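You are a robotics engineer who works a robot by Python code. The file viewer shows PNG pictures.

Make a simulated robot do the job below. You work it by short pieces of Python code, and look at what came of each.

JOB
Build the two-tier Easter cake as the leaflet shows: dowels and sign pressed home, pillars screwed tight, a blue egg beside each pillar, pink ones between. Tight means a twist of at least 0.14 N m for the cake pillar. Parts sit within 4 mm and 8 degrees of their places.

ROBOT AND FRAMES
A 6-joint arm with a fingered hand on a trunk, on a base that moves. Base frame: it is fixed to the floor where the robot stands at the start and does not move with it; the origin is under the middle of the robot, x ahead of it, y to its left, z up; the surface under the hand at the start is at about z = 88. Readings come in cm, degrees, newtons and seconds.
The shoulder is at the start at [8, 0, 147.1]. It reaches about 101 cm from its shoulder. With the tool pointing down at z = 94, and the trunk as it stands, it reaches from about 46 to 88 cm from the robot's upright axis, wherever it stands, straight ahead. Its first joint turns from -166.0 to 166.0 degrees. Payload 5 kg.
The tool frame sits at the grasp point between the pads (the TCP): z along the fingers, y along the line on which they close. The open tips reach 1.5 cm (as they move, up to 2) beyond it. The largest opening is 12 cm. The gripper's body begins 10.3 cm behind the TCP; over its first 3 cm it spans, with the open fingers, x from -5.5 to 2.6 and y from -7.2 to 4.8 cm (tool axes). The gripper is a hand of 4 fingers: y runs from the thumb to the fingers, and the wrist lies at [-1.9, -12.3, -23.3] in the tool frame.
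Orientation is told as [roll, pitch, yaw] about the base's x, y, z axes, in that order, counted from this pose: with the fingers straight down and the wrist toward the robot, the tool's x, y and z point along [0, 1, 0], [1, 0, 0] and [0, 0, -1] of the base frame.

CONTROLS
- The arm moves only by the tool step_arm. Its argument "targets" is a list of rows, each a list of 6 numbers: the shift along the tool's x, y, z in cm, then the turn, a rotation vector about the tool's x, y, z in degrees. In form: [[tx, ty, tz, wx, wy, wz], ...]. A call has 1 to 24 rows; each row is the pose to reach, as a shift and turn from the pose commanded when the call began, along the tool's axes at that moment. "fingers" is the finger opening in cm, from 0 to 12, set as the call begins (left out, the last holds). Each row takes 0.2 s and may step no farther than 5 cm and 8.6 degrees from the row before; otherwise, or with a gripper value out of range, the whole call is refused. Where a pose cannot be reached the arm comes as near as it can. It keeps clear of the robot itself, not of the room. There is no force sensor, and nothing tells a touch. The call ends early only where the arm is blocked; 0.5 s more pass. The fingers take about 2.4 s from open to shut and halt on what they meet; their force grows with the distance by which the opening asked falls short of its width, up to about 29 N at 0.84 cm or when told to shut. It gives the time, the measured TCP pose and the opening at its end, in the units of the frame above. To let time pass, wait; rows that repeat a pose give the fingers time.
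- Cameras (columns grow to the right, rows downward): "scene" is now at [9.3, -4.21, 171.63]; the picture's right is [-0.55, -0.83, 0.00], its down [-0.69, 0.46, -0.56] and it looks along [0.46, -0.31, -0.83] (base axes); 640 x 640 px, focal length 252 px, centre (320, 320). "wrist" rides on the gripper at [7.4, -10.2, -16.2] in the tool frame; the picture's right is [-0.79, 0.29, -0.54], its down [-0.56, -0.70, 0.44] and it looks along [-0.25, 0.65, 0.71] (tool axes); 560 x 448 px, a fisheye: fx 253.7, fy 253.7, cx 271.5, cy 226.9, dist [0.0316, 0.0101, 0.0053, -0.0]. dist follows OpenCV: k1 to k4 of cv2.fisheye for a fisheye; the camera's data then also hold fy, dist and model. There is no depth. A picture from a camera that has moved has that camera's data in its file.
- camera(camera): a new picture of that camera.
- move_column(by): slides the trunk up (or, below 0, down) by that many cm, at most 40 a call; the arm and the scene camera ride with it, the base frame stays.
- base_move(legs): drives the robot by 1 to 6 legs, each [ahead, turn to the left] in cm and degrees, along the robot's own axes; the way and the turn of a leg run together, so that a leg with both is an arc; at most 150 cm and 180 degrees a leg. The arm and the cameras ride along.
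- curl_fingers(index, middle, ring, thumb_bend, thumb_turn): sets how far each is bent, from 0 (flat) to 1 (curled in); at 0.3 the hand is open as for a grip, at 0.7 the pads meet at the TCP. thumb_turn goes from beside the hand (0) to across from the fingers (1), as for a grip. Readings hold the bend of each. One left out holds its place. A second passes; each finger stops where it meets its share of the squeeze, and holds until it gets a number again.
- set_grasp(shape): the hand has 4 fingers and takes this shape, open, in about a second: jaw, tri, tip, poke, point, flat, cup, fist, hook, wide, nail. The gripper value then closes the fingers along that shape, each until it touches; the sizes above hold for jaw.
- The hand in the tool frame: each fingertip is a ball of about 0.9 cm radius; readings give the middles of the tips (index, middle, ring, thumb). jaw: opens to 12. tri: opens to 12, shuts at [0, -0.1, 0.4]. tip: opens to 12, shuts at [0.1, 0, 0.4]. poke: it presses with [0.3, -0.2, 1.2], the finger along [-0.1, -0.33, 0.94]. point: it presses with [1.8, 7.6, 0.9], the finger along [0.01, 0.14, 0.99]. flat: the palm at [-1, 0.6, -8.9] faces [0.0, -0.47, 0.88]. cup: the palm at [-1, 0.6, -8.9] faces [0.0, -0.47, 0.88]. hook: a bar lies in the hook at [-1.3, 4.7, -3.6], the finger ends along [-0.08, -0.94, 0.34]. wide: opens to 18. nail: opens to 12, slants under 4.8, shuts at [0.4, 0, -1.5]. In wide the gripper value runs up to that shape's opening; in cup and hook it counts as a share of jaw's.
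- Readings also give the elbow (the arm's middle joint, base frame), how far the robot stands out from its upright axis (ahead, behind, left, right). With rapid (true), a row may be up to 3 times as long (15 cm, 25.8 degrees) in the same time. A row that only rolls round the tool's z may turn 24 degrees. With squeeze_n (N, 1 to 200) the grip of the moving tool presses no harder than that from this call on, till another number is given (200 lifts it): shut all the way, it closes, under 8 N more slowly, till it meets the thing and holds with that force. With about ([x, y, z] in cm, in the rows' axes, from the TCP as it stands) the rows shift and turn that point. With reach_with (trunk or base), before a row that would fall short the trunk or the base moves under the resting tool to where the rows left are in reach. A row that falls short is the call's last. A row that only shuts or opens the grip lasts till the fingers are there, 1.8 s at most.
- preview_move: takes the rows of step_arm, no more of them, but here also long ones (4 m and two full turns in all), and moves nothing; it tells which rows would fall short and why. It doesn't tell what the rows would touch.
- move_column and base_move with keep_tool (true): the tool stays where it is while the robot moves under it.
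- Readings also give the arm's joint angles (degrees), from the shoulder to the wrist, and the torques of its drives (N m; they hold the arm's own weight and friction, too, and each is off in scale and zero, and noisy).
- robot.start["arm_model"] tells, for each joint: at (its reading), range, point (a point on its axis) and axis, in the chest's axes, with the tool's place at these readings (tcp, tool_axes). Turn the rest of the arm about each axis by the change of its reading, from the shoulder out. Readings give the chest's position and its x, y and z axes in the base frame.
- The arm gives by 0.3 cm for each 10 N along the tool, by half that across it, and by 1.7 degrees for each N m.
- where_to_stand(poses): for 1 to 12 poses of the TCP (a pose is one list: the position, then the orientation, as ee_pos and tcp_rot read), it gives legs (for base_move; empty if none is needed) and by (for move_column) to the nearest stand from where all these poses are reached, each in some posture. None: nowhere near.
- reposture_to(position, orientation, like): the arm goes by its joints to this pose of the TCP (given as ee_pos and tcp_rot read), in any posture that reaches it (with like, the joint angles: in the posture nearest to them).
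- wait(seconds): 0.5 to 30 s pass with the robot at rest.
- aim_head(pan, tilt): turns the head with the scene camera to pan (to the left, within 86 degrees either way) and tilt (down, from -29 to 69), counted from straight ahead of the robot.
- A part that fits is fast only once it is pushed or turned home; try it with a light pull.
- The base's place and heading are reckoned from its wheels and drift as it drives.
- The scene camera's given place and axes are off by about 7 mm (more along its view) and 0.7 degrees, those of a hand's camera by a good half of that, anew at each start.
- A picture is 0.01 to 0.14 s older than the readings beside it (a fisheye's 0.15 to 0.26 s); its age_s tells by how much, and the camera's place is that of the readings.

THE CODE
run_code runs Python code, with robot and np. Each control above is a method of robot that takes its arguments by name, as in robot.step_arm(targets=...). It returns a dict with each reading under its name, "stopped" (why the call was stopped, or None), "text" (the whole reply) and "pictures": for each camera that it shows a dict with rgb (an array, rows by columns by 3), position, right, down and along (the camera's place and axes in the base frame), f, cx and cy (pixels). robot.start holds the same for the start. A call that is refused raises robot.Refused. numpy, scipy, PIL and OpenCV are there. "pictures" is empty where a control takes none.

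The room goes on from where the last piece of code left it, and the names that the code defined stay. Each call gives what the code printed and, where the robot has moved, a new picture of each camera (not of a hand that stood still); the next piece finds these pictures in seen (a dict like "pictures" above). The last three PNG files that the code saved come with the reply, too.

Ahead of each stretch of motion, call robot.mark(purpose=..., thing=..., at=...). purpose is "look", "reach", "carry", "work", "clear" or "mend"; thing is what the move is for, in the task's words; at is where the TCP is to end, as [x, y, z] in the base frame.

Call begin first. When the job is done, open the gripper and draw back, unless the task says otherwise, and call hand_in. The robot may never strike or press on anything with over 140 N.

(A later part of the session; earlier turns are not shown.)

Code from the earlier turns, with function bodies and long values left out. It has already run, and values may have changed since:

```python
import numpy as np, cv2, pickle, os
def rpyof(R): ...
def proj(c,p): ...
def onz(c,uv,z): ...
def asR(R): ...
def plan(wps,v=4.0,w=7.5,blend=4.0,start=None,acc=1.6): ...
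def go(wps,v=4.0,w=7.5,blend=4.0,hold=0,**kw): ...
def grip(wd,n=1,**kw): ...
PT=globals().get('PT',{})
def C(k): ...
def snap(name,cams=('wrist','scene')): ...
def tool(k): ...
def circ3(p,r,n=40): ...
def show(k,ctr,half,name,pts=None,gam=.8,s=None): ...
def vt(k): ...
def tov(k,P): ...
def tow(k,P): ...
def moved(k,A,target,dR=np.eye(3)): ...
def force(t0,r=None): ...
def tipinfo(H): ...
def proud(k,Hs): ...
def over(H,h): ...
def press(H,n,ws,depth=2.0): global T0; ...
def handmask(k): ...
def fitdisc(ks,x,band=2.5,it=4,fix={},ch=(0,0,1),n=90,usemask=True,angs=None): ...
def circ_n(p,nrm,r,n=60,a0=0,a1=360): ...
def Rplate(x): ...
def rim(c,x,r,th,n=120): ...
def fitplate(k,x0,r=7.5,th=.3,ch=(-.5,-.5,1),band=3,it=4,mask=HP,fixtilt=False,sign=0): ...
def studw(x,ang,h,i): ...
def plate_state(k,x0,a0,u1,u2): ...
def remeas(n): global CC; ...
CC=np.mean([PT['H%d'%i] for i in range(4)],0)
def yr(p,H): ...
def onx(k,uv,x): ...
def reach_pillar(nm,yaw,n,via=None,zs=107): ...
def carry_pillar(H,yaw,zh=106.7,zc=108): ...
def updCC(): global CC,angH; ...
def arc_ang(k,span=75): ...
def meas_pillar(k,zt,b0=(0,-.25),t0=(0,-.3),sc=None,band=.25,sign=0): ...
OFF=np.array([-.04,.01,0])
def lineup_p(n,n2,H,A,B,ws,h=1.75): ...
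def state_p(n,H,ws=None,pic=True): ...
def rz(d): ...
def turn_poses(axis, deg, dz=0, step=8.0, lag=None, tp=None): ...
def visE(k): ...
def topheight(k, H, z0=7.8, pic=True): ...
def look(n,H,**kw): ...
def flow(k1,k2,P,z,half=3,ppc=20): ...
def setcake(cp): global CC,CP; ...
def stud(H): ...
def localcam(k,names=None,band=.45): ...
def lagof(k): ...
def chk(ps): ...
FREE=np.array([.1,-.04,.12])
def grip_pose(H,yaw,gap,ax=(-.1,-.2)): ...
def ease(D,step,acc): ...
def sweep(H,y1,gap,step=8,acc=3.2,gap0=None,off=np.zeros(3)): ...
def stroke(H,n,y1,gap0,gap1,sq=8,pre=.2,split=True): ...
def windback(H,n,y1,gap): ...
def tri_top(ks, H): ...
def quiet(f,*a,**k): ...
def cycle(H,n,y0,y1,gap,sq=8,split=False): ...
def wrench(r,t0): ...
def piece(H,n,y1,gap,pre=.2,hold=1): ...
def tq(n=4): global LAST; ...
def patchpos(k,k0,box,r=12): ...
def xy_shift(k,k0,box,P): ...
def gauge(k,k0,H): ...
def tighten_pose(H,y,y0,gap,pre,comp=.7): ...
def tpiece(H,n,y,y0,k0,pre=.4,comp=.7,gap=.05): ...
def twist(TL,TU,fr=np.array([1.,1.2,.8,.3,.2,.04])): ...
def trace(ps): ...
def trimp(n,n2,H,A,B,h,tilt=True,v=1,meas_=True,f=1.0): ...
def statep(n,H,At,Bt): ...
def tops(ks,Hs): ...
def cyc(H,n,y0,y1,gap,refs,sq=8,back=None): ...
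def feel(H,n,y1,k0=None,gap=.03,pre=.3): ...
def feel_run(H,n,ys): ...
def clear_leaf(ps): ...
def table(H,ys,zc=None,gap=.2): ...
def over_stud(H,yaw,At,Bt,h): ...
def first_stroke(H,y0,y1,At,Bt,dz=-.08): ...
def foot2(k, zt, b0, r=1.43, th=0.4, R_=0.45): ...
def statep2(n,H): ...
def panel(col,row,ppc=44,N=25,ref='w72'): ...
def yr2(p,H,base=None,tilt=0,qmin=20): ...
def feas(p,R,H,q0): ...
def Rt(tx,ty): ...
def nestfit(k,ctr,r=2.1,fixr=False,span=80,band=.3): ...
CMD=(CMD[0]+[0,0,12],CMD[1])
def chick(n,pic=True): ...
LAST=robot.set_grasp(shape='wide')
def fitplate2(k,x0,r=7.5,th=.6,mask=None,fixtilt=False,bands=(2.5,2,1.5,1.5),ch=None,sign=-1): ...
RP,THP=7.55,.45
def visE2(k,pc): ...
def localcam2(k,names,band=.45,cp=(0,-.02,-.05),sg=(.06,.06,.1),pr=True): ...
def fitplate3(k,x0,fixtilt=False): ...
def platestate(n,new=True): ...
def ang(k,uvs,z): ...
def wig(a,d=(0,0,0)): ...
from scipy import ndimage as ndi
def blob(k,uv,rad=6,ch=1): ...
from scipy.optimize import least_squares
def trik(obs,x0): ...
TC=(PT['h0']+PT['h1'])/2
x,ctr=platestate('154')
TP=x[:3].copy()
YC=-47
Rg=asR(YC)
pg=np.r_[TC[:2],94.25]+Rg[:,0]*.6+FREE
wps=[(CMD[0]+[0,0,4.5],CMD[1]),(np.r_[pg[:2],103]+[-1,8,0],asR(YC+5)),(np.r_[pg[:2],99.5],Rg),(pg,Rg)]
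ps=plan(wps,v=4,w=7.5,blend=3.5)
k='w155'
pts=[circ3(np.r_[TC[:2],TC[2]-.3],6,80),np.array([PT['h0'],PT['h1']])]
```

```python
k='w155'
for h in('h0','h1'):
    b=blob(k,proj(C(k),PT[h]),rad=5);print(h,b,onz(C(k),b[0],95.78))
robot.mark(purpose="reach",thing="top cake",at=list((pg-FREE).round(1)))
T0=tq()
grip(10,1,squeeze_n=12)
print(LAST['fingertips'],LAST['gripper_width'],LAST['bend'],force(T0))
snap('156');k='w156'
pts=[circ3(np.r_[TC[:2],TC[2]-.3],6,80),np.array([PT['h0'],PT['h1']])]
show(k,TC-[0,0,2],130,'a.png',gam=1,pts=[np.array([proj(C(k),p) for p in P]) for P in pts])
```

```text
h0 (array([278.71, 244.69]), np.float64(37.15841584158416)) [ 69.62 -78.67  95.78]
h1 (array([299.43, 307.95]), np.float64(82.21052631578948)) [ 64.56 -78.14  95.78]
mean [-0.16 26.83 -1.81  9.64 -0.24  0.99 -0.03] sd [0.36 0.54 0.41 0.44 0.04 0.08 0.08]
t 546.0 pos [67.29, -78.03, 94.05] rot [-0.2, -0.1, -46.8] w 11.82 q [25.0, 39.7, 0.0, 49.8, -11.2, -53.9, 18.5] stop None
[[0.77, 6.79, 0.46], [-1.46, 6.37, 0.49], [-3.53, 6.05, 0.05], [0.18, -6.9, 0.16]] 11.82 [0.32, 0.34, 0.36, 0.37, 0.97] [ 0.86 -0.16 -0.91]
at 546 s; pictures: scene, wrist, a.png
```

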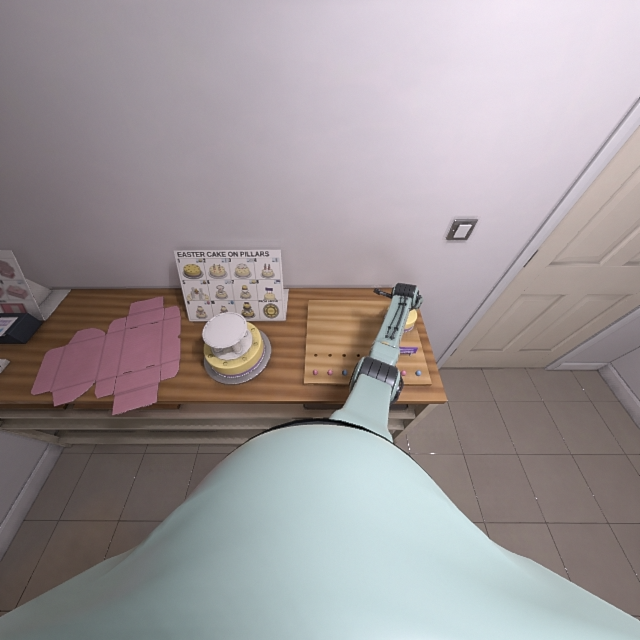

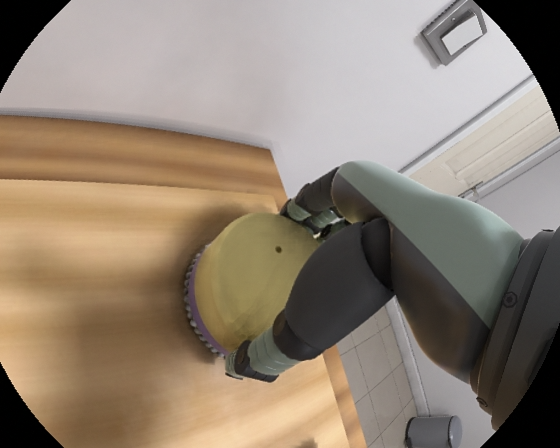

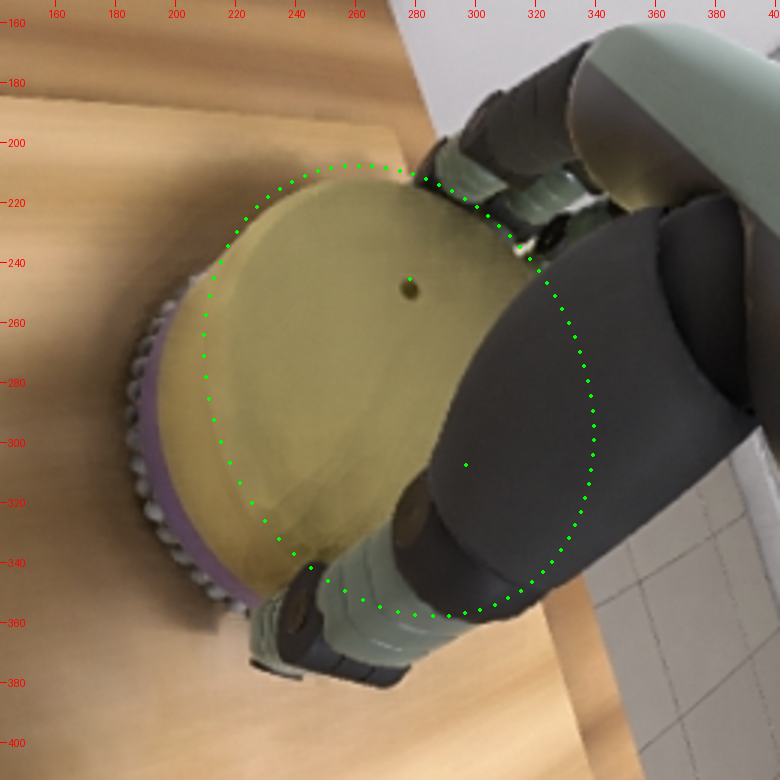

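```python
from scipy.ndimage import map_coordinates
def edgepts(k,P3,N3,chan,sign,band=4):
    c=C(k);im=c['rgb'].astype(float);I=chan(im);I=ndi.gaussian_filter(I,.6);out=[];idx=[]
    for i,(p,n) in enumerate(zip(P3,N3)):
        a=np.array(proj(c,p));t=np.array(proj(c,p+.05*n))-a;t/=np.linalg.norm(t)
        s=np.arange(-band,band+.01,.25);v=map_coordinates(I,[a[1]+s*t[1],a[0]+s*t[0]],order=1);g=np.gradient(v)*sign if sign else np.abs(np.gradient(v))
        j=g.argmax()
        if 0<j<len(s)-1 and g[j]>.6:
            d=(g[j-1]-g[j+1])/(2*(g[j-1]-2*g[j]+g[j+1]));out.append(a+(s[j]+d*.25)*t);idx.append(i)
    return np.array(out),np.array(idx)
def cake_edges(k,ctr,R=np.eye(3),a_rib=None,a_top=None):
    # angles relative to direction of camera from centre
    cp=R.T@(C(k)['position']-ctr);a0=np.arctan2(cp[1],cp[0]);res=[]
    for (ang,z,r,chan,sg,nrm) in[(a_rib,-3.75,6.0,lambda im:im[...,0]+im[...,1]-2*im[...,2],-1,'dn'),(a_top,-.25,5.9,lambda im:(im[...,1]-im[...,2])*1.5+(im[...,1]-im[...,0])*2,-1,'out')]:
        th=a0+np.radians(ang);U=np.c_[np.cos(th),np.sin(th),0*th];P=ctr+(U*r+[0,0,z])@R.T
        Nn=(np.tile([0,0,-1.],(len(th),1)) if nrm=='dn' else U)@R.T
        e,i=edgepts(k,P,Nn,chan,sg);res.append((e,z,r))
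    return res
def cdist(k,e,ctr,R,z,r):
    th=np.radians(np.arange(0,360,1.));P=ctr+np.c_[r*np.cos(th),r*np.sin(th),0*th+z]@R.T
    Q=np.array([proj(C(k),p) for p in P]);d=e[:,None]-Q[None];j=(d**2).sum(2).argmin(1);t=Q[(j+1)%360]-Q[j-1];t/=np.linalg.norm(t,axis=1)[:,None]
    dd=e-Q[j];return dd[:,0]*t[:,1]-dd[:,1]*t[:,0]
def fitcake(k,ctr,a_rib,a_top,free=(0,1)):
    x=np.r_[ctr,0,0].astype(float);free=list(free)
    for it in range(2):
        E=cake_edges(k,x[:3],Rt(x[3],x[4]),a_rib,a_top)
        def f(y):
            xx=x.copy();xx[free]=y;return np.concatenate([cdist(k,e,xx[:3],Rt(xx[3],xx[4]),z,r) for e,z,r in E if len(e)])
        s=least_squares(f,x[free],loss='soft_l1',f_scale=.3);x[free]=s.x
    return x,E,s.fun
A_RIB=np.arange(-70,-8,3.);A_TOP=np.arange(-175,-85,3.)
for k,g in(('w155',TC),('w156',TC+[-.2,.2,0])):
  for sg in(1,-1):
    x,E,r=fitcake(k,g,sg*A_RIB,sg*A_TOP);print(k,sg,x,np.median(abs(r)),[len(e[0]) for e in E])
    if k=='w156': show(k,TC-[0,0,2],110,'a.png' if sg>0 else 'b.png',gam=1,pts=[e[0] for e in E if len(e[0])])
```

```text
w155 1 [ 67.2  -78.34  95.78   0.     0.  ] 0.28284742066621404 [21, 30]
w155 -1 [ 66.95 -78.46  95.78   0.     0.  ] 0.43442008799890197 [15, 4]
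w156 1 [ 66.77 -78.1   95.78   0.     0.  ] 0.6296530537855851 [20, 24]
w156 -1 [ 66.7  -78.18  95.78   0.     0.  ] 0.3545519157250848 [15, 2]
at 546 s; pictures: a.png, b.png
```

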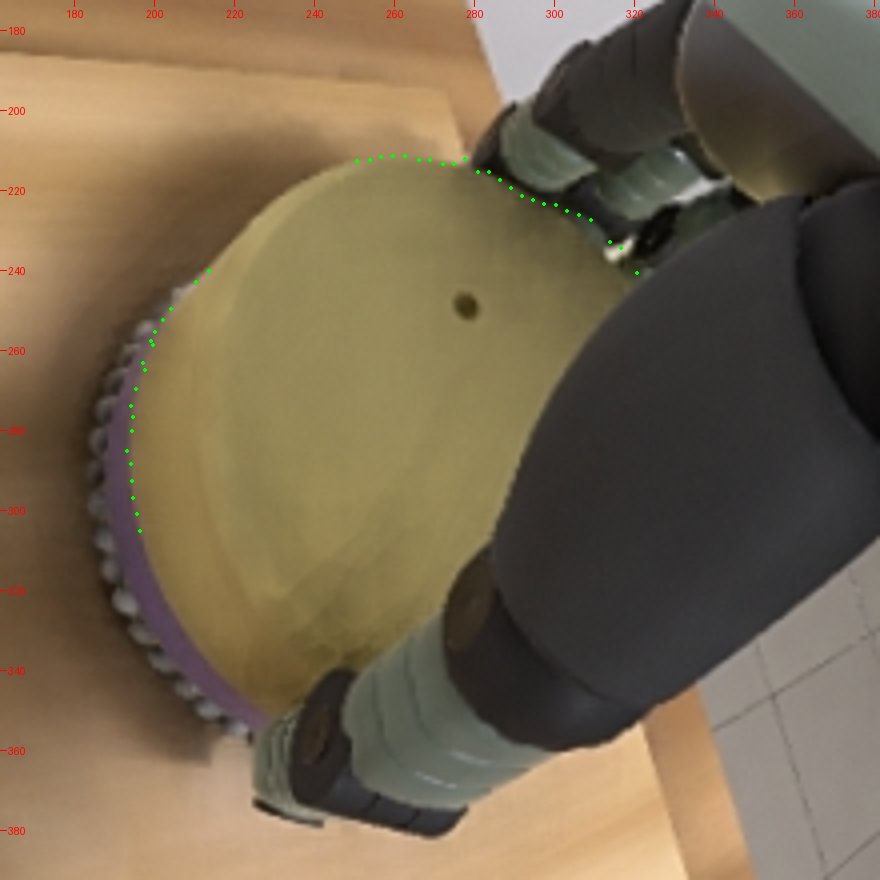

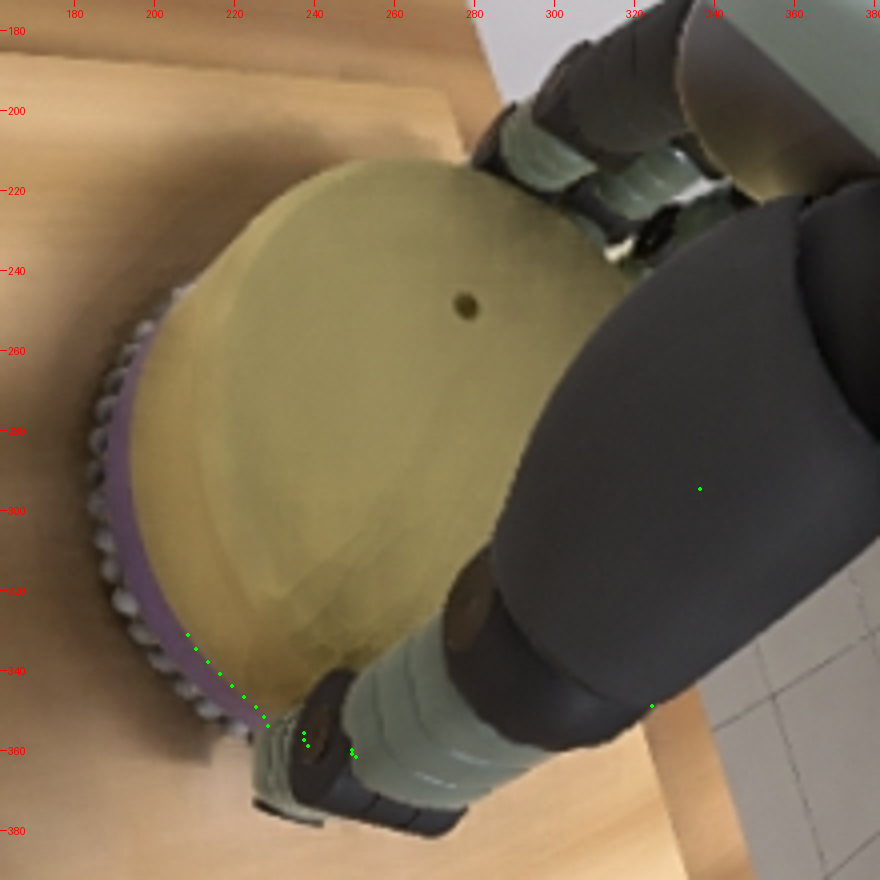

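```python
A_RIB=np.arange(-52,28,2.5);A_TOP=np.arange(-160,-72,2.5)
for k,g in(('w155',TC+[.1,-.15,0]),('w156',TC+[-.28,.1,0])):
    x,E,r=fitcake(k,g,A_RIB,A_TOP);b=blob(k,[278.5,247],rad=6);h=onz(C(k),b[0],95.78)
    print(k,x,np.median(abs(r)),[len(e[0]) for e in E],'h0',b[0],h,np.linalg.norm(h[:2]-x[:2]),np.degrees(np.arctan2(h[1]-x[1],h[0]-x[0])),'vt',tov(k,x[:3]),tov(k,h))
    x2,E,r=fitcake(k,x[:3],A_RIB,A_TOP,free=(0,1,2));print('   free z',x2,np.median(abs(r)))
    show(k,TC-[0,0,2],110,'a.png' if k=='w155' else 'b.png',gam=1,pts=[e[0] for e in E if len(e[0])])
```

```text
w155 [ 67.21 -78.34  95.78   0.     0.  ] 0.21696576721094935 [32, 36] h0 [278.71 244.69] [ 69.62 -78.67  95.78] 2.437760472176986 -7.650187362127011 vt [-0.3  -0.07 -1.71] [ 1.24  1.82 -1.73]
   free z [ 67.22 -78.36  95.73   0.     0.  ] 0.18103420717091645
w156 [ 66.78 -78.12  95.78   0.     0.  ] 0.4288832421418454 [30, 33] h0 [278.21 249.11] [ 69.21 -78.37  95.78] 2.4419632345079254 -5.831110637164503 vt [-0.46 -0.39 -1.68] [ 1.13  1.46 -1.69]
   free z [ 66.89 -78.21  95.51   0.     0.  ] 0.2620976946241166
at 546 s; pictures: a.png, b.png
```

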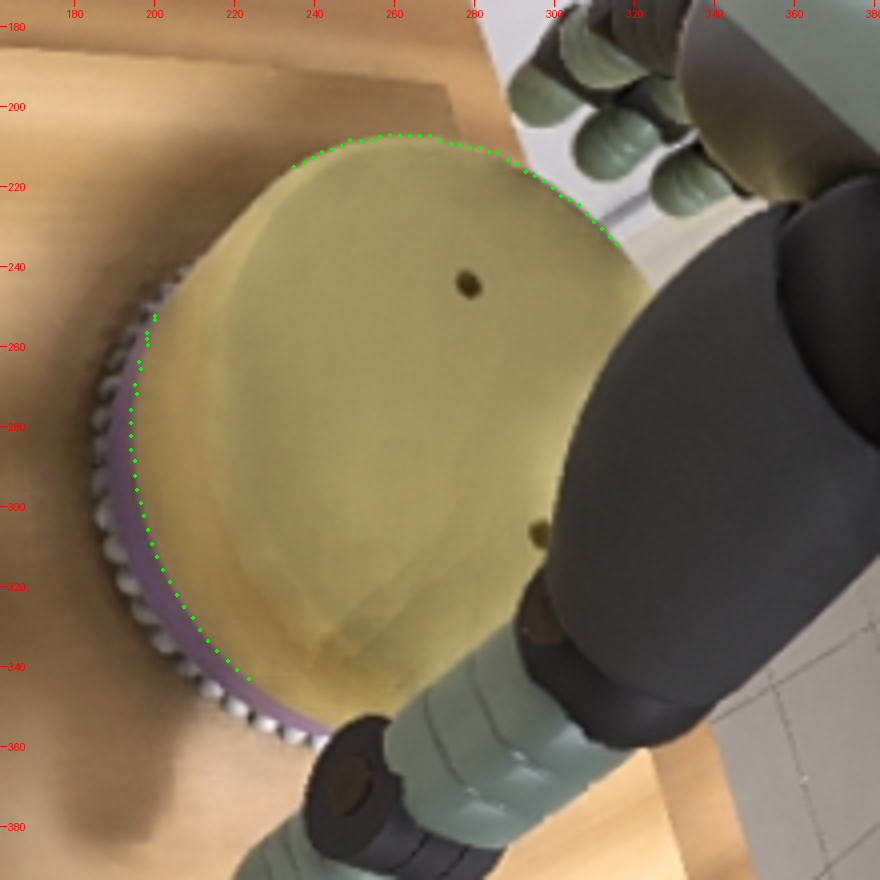

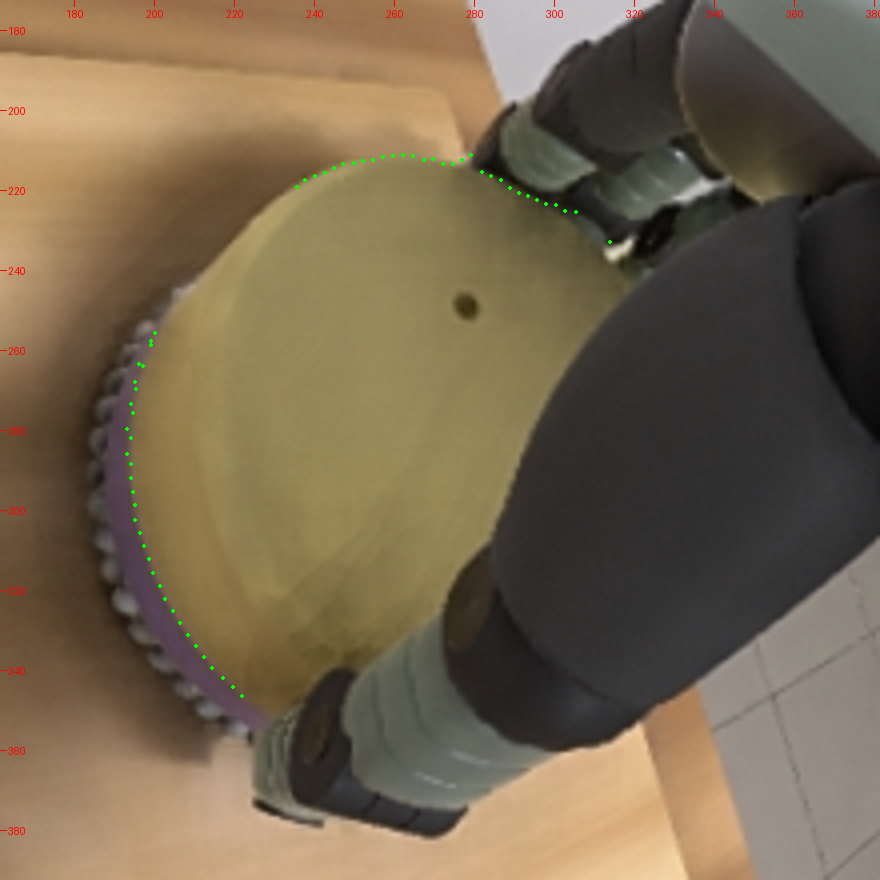

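```python
k='w156';x,E,r=fitcake(k,np.array([66.8,-78.1,95.78]),A_RIB,A_TOP,free=(0,1,2,3,4));print(x,np.median(abs(r)))
A=np.array([66.8,-78.12,95.78]);dyaw=78.06-(-6.3)
ctr=CC+OFF+[.03,-.01,0];print(ctr,TP)
tgt=np.r_[TP[:2],TP[2]+6.25+2.2]
pf,Rf=moved(k,A,tgt,rz(dyaw));print(pf,rpyof(Rf))
p0=CMD[0].copy()
wps=[(p0+[0,0,4],CMD[1]),(np.array([63.5,-42,pf[2]+1.5]),rz(dyaw*.52)@CMD[1]),(pf+[0,-3,1.5],rz(dyaw-3)@CMD[1]),(pf,Rf)]
ps=plan(wps,v=3.2,w=6,blend=4,acc=1.0);print(len(ps));chk(ps);clear_leaf(ps)
for p,R in ps: print(p.round(1),rpyof(R).round(0))
```

```text
[ 66.92 -78.16  95.64  -0.12   1.6 ] 0.2459232423322052
[ 60.38 -10.62  96.62] [ 60.45 -10.64 105.3 ]
[ 60.64 -10.02 112.34] [ 0.    0.   37.36]
26
rows 26 err 0.00 step 8 margin 15 [-27.  29.   0. 102.  10. -95. -13.]
leaflet [34.67 14.78 14.48 32.56 21.56 21.73 33.09 34.39 44.09]
[ 67.6 -77.8  95.4] [  0.   0. -47.]
[ 67.6 -77.7  97.3] [  0.   0. -47.]
[ 67.3 -75.7  99.3] [  0.   0. -44.]
[ 67.  -72.7 100.6] [  0.   0. -41.]
[ 66.7 -69.8 101.8] [  0.   0. -37.]
[ 66.3 -66.9 103.1] [  0.   0. -34.]
[ 66.  -64.  104.3] [  0.   0. -30.]
[ 65.7 -61.1 105.6] [  0.   0. -27.]
[ 65.3 -58.2 106.8] [  0.   0. -23.]
[ 65.  -55.3 108.1] [  0.   0. -19.]
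[ 64.7 -52.4 109.4] [  0.   0. -16.]
[ 64.3 -49.4 110.6] [  0.   0. -12.]
[ 64.  -46.5 111.9] [ 0.  0. -9.]
[ 63.7 -43.6 113. ] [ 0.  0. -5.]
[ 63.4 -40.5 113.7] [ 0.  0. -1.]
[ 63.  -37.3 113.8] [0. 0. 3.]
[ 62.7 -34.1 113.8] [0. 0. 7.]
[ 62.4 -31.  113.8] [ 0.  0. 11.]
[ 62.1 -27.8 113.8] [ 0.  0. 15.]
[ 61.8 -24.6 113.8] [ 0.  0. 19.]
[ 61.5 -21.4 113.8] [ 0.  0. 23.]
[ 61.2 -18.3 113.8] [ 0.  0. 28.]
[ 60.8 -15.1 113.8] [ 0.  0. 32.]
[ 60.7 -12.4 113.4] [ 0.  0. 35.]
[ 60.6 -10.7 112.7] [ 0.  0. 37.]
[ 60.6 -10.  112.3] [ 0.  0. 37.]
at 546 s; pictures: none, as the robot has not moved
```

```python
robot.mark(purpose="carry",thing="top cake",at=[60.5,-10.0,110.1])
go([(CMD[0]+[0,0,2.5],CMD[1])],v=1.0,hold=1)
print(force(T0),LAST['gripper_width'],LAST['fingertips'])
snap('157');k='w157';g=tow(k,[-.46,-.39,-1.68])
x,E,r=fitcake(k,g,A_RIB,A_TOP,free=(0,1,2,3,4));print(x,np.median(abs(r)),tov(k,x[:3]),blob(k,[278.5,249],rad=6))
show(k,g-[0,0,2],110,'a.png',gam=1,pts=[e[0] for e in E if len(e[0])])
```

```text
t 547.0 pos [67.5, -77.78, 96.53] rot [-0.2, -0.1, -46.9] w 10.61 q [24.8, 39.3, 0.0, 55.1, -10.6, -58.8, 17.5] stop None
[ 0.42 -0.54 -3.94] 10.61 [[0.77, 6.79, 0.46], [-1.46, 6.37, 0.49], [-3.53, 6.05, 0.05], [0.02, -6.96, 0.21]]
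[ 67.12 -78.04  97.96  -0.27   0.79] 0.2952147440581617 [-0.4  -0.2  -1.38] (array([277.9 , 248.71]), np.float64(36.58937198067633))
at 547 s; pictures: scene, wrist, a.png
```

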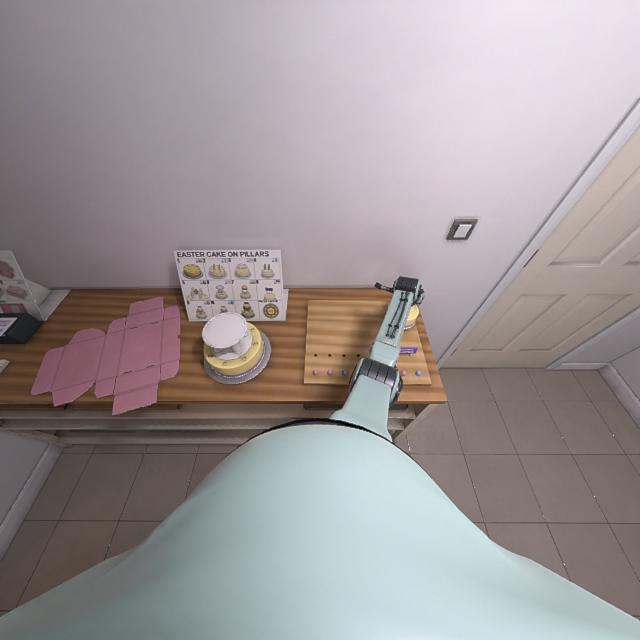

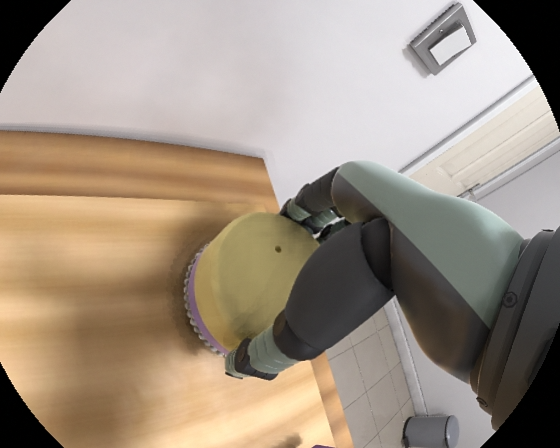

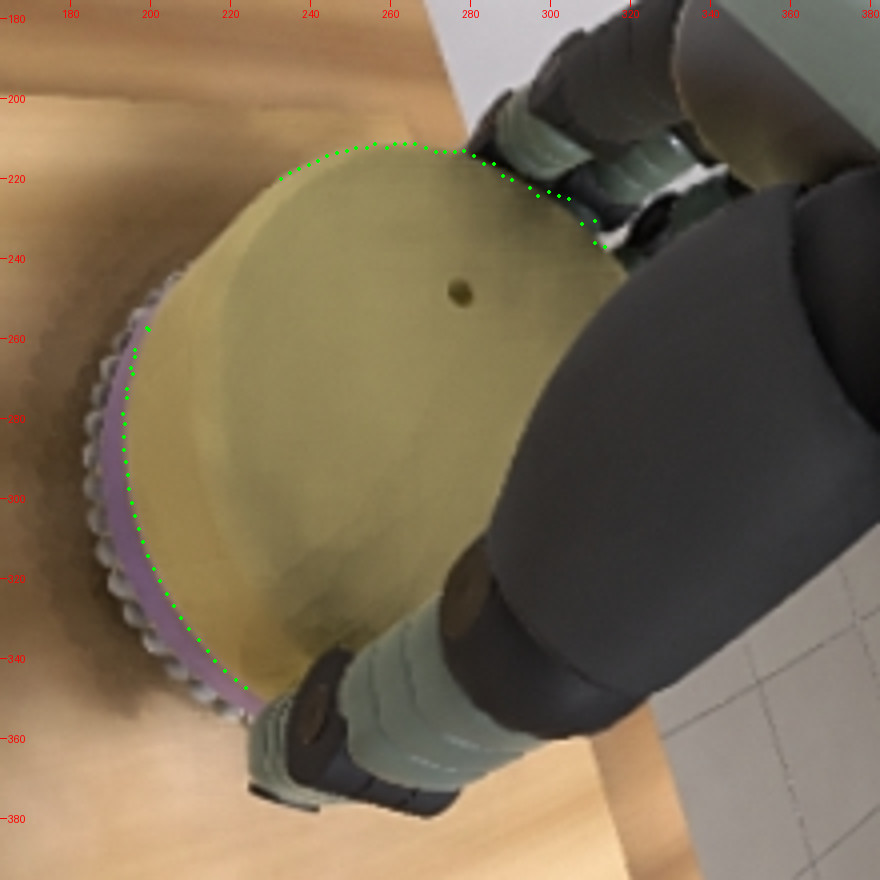

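```python
wps=[(CMD[0]+[0,0,1.5],CMD[1]),(np.array([63.5,-42,pf[2]+1.5]),rz(dyaw*.52)@CMD[1]),(pf+[0,-3,1.5],rz(dyaw-3)@CMD[1]),(pf,Rf)]
ps=plan(wps,v=3.3,w=6,blend=4,acc=1.0);print(len(ps));chk(ps)
go(wps,v=3.3,w=6,blend=4,hold=1)
snap('158');k='w158';g=tow(k,[-.44,-.3,-1.55])
print(visE2(k,TP))
x,E,r=fitcake(k,g,A_RIB,A_TOP,free=(0,1,2,3,4));print(x,np.median(abs(r)),tov(k,x[:3]),blob(k,[278.5,249],rad=6))
show(k,g-[0,0,4],130,'a.png',gam=1,pts=[e[0] for e in E if len(e[0])]+[np.array([proj(C(k),p) for p in circ3(TP,RP,90)])])
```

```text
25
rows 25 err 0.00 step 7 margin 14 [-27.  29.   0. 102.  10. -95. -13.]
t 553.0 pos [60.24, -10.0, 112.1] rot [-0.2, 0.3, 37.5] w 10.61 q [-27.6, 28.2, 0.0, 102.8, 10.0, -95.4, -12.8] stop None
['E3', 'E4', 'E5']
[ 60.57 -10.27 113.39   0.23   1.75] 0.27946503671887685 [-0.44 -0.11 -1.27] (array([278.01, 248.76]), np.float64(36.25378787878788))
at 553 s; pictures: scene, wrist, a.png
```

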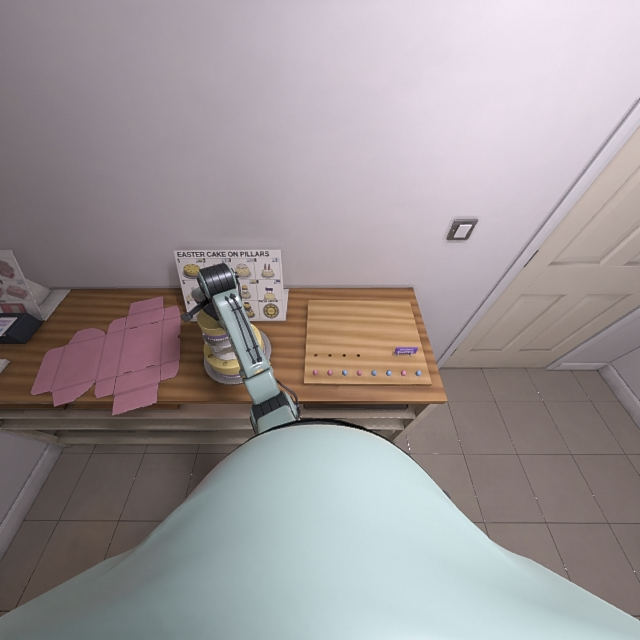

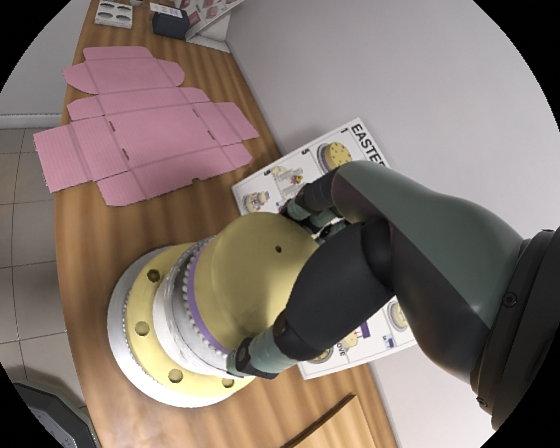

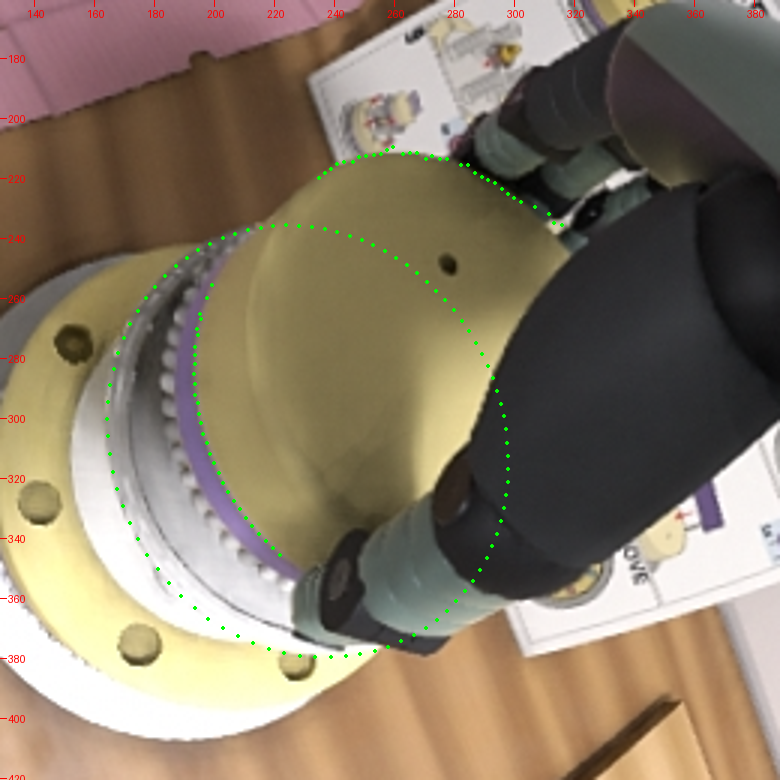

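```python
def fitrib(k,ctr,ang=A_RIB):
    x=np.array(ctr,float)
    for it in range(2):
        e,z,r=cake_edges(k,x,np.eye(3),ang,A_TOP)[0]
        s=least_squares(lambda y:cdist(k,e,np.r_[y,x[2]],np.eye(3),z,r),x[:2],loss='soft_l1',f_scale=.3);x[:2]=s.x
    return x,np.median(abs(s.fun)),e
for k,g in(('w155',np.array([67.21,-78.34,95.78])),('w156',np.array([66.9,-78.2,95.78]))):
    x,m,e=fitrib(k,g);print(k,x,m,tov(k,x))
k='w158';localcam2(k,['E3','E4','E5'])
g=tow(k,[-.46,-.3,-1.68]);x,m,e=fitrib(k,g);print(k,x,m,tov(k,x))
# top plate rim in this picture
cp=C(k)['position']-TP;a0=np.arctan2(cp[1],cp[0]);th=a0+np.radians(np.arange(-85,-5,2.));U=np.c_[np.cos(th),np.sin(th),0*th]
print('cake-plate',x-TP,'cake-ctr',x-ctr)
show(k,g+np.array([-4,2,-7]),70,'a.png',gam=1,pts=[np.array([proj(C(k),p) for p in circ3(TP,RP,120)]),np.array([proj(C(k),p) for p in circ3(x-[0,0,5.95],6.25,120)])])
```

```text
w155 [ 67.23 -78.34  95.78] 0.22255632453837113 [-0.28 -0.05 -1.71]
w156 [ 66.88 -78.12  95.78] 0.2232522496948745 [-0.39 -0.33 -1.69]
w158 hollows 3 cake [ 0.01 -0.01 -0.02] dp [-0.01 -0.03 -0.09 -0.01  0.01 -0.02] rms 0.07
w158 [ 60.37 -10.27 113.71] 0.24307412585901858 [-0.3  -0.24 -1.68]
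cake-plate [-0.09  0.37  8.42] cake-ctr [-0.02  0.34 17.09]
at 553 s; pictures: a.png
```

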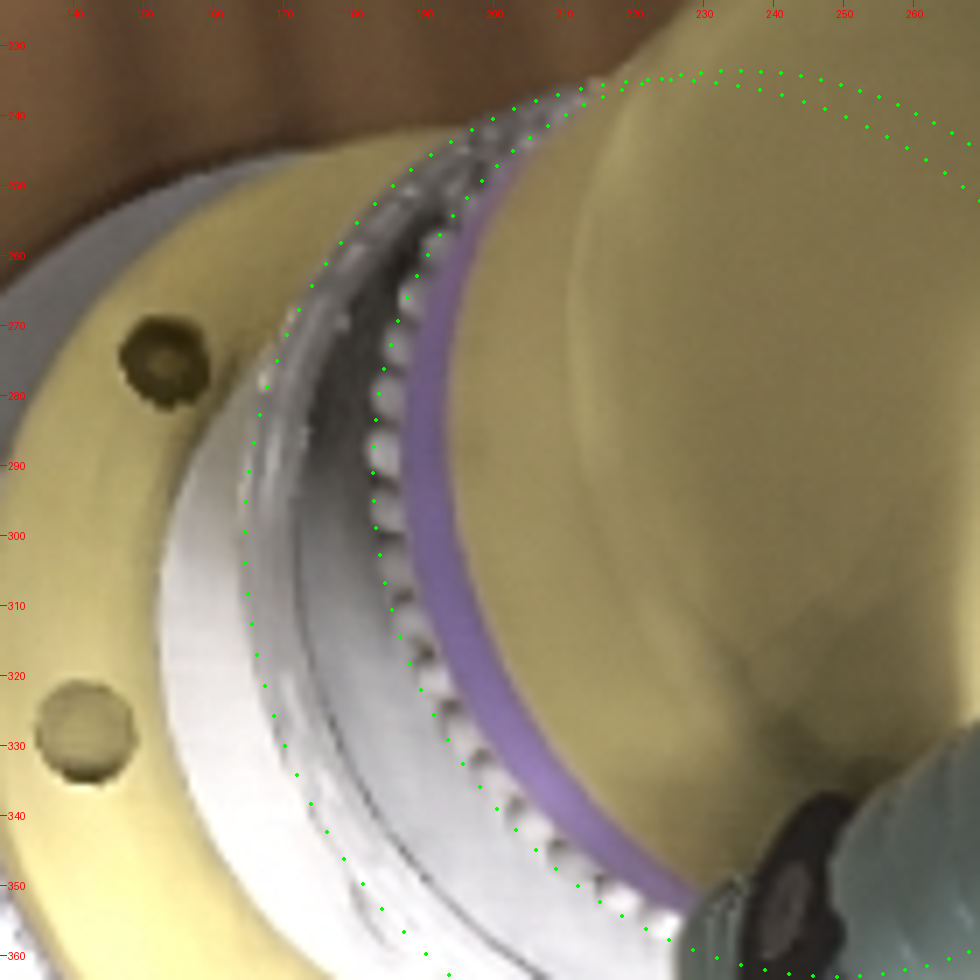

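```python
T0=tq()
TGT=(TP+np.r_[ctr[:2],TP[2]])/2
d=np.r_[TGT[:2]-x[:2],-1.85]
go([(CMD[0]+d*[1,1,.5],CMD[1]),(CMD[0]+d,CMD[1])],v=.6,blend=.5,hold=2)
def cakestate(n):
    snap(n);k='w'+n;localcam2(k,['E3','E4','E5'])
    g=tow(k,[-.33,-.26,-1.68]);x,m,e=fitrib(k,g);b=blob(k,[278.5,249],rad=6);h=onz(C(k),b[0],x[2]);xt=tow(k,[-.42,-.33,-1.68])
    print('foot-target',x-TGT-[0,0,6.25],'vt',tov(k,x),'hole px',b[0],'heading',np.degrees(np.arctan2(*(h-xt)[[1,0]])),'F',force(T0))
    show(k,g+np.array([-4,2,-7]),80,'a.png',gam=1,pts=[np.array([proj(C(k),p) for p in circ3(TP,RP,120)])]);return x
x=cakestate('159')
```

```text
mean [-0.09 24.01 -1.89 10.04  0.55  1.39  0.02] sd [0.45 0.86 0.25 0.35 0.08 0.04 0.05]
t 556.4 pos [60.34, -10.4, 110.17] rot [0.1, 0.3, 37.4] w 10.75 q [-27.1, 26.7, 0.0, 101.6, 10.3, -92.9, -13.6] stop None
w159 hollows 3 cake [-0.04  0.01 -0.04] dp [ 0.09 -0.08  0.03 -0.02 -0.04 -0.02] rms 0.06
foot-target [ 0.14 -0.12  0.42] vt [-0.3  -0.27 -1.68] hole px [277.46 249.44] heading 80.55052663963573 F [ 0.55  0.55 -0.93]
at 556 s; pictures: scene, wrist, a.png
```

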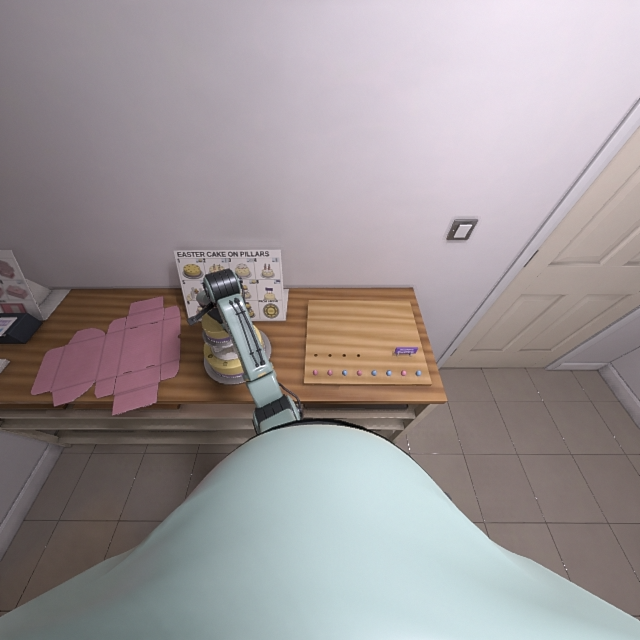

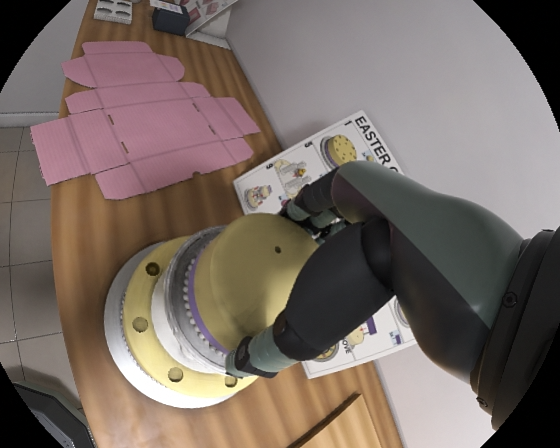

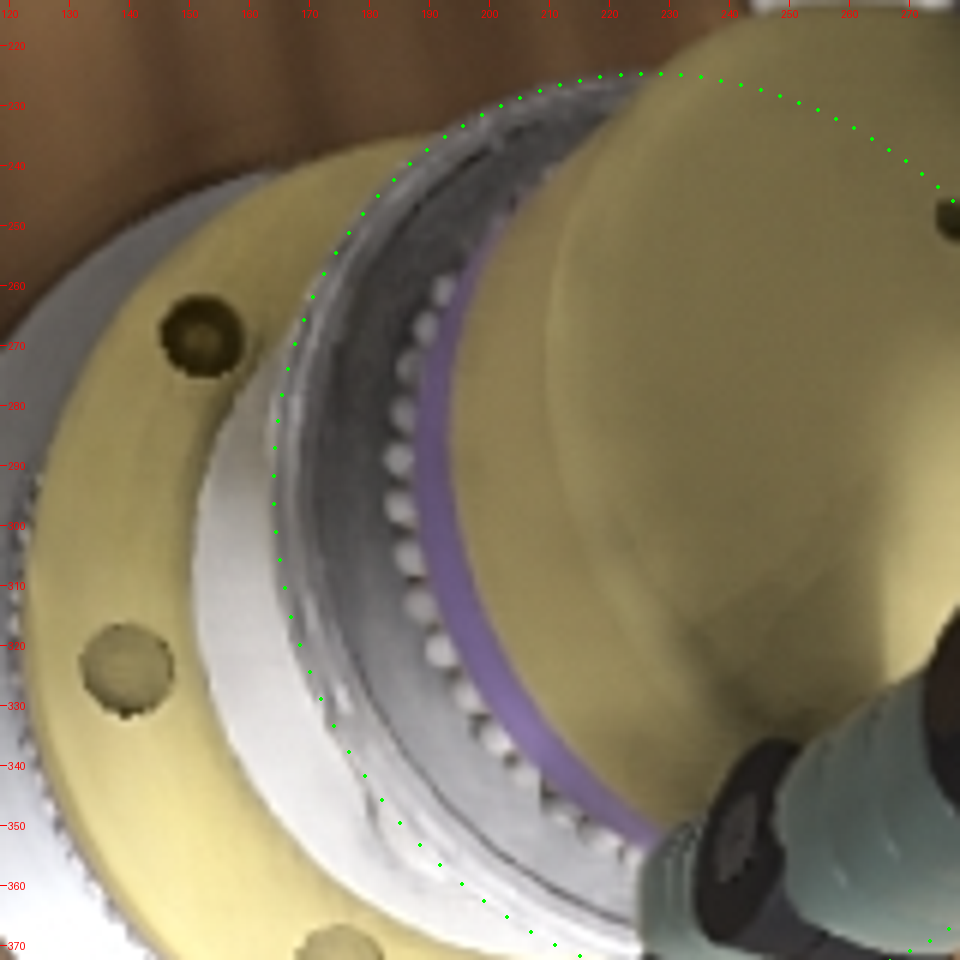

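```python
d=np.array([-.14,.12,-.6])
go([(CMD[0]+d*[1,1,.3],rz(-1.2)@CMD[1]),(CMD[0]+d,rz(-1.2)@CMD[1])],v=.25,blend=.1,hold=2)
x=cakestate('160')
```

```text
t 557.4 pos [60.21, -10.44, 109.89] rot [-0.2, -0.1, 36.3] w 10.76 q [-27.5, 26.1, 0.0, 101.9, 9.4, -91.9, -12.6] stop None
w160 hollows 3 cake [-0.02 -0.01 -0.03] dp [ 0.05 -0.02 -0.05  0.01 -0.02 -0.01] rms 0.12
foot-target [ 0.03 -0.08  0.07] vt [-0.38 -0.24 -1.68] hole px [277.51 249.26] heading 79.13931165702967 F [0.29 0.39 6.04]
at 557 s; pictures: scene, wrist, a.png
```

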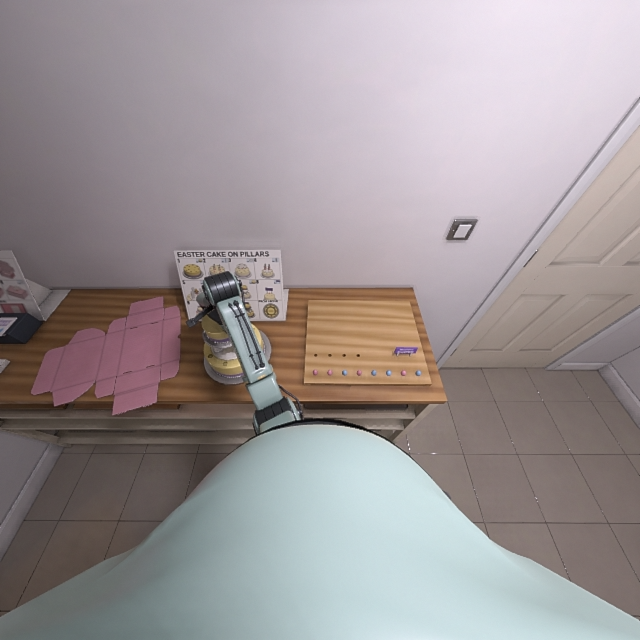

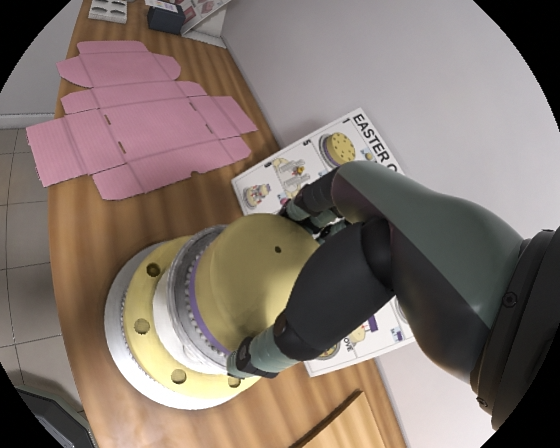

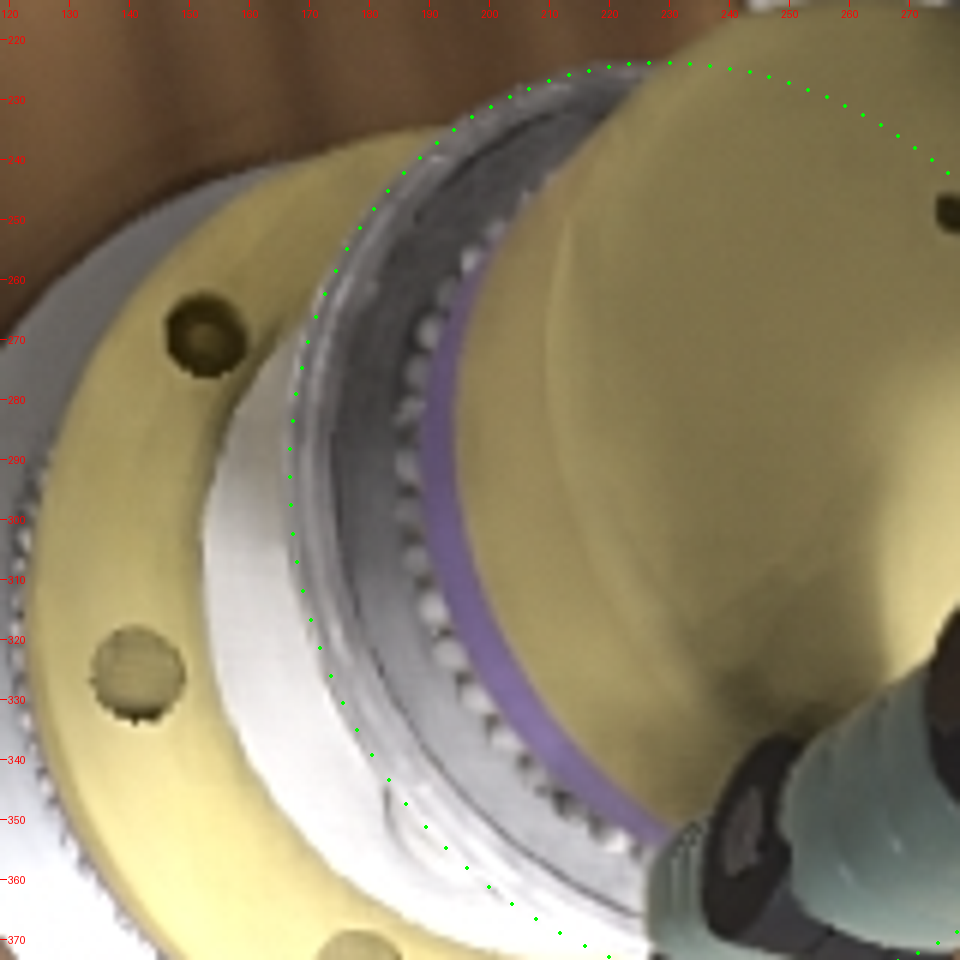

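```python
robot.mark(purpose="clear",thing="top cake",at=[60.2,-10.4,115.5])
go([(CMD[0]+[0,0,.15],CMD[1])],v=.2,hold=6,fingers=17)
x=cakestate('161');k='w161'
for uv in([278.5,246],[298,308]):
    b=blob(k,uv,rad=4);print(b,onz(C(k),b[0],111.58))
xx,E,r=fitcake(k,x,A_RIB,A_TOP,free=(0,1,2));print(xx,np.median(abs(r)))
show(k,x,80,'b.png',gam=1,pts=[e[0] for e in E])
```

```text
t 559.3 pos [60.37, -10.41, 109.86] rot [-0.1, 0.1, 36.3] w 16.82 q [-27.4, 26.2, 0.0, 101.6, 9.5, -91.9, -12.7] stop None
w161 hollows 3 cake [-0.01 -0.01 -0.  ] dp [ 0.03 -0.02 -0.05  0.   -0.01 -0.03] rms 0.09
foot-target [ 0.04 -0.16 -0.05] vt [-0.38 -0.36 -1.68] hole px [277.89 248.51] heading 77.79162091489484 F [-0.72 -0.65  4.56]
(array([277.89, 248.51]), np.float64(38.10989010989011)) [ 60.94  -8.44 111.58]
(array([300.05, 309.58]), np.float64(58.3421052631579)) [ 60.08 -13.27 111.58]
[ 60.49 -10.8  111.41   0.     0.  ] 0.2833903783834419
at 559 s; pictures: scene, wrist, a.png, b.png
```

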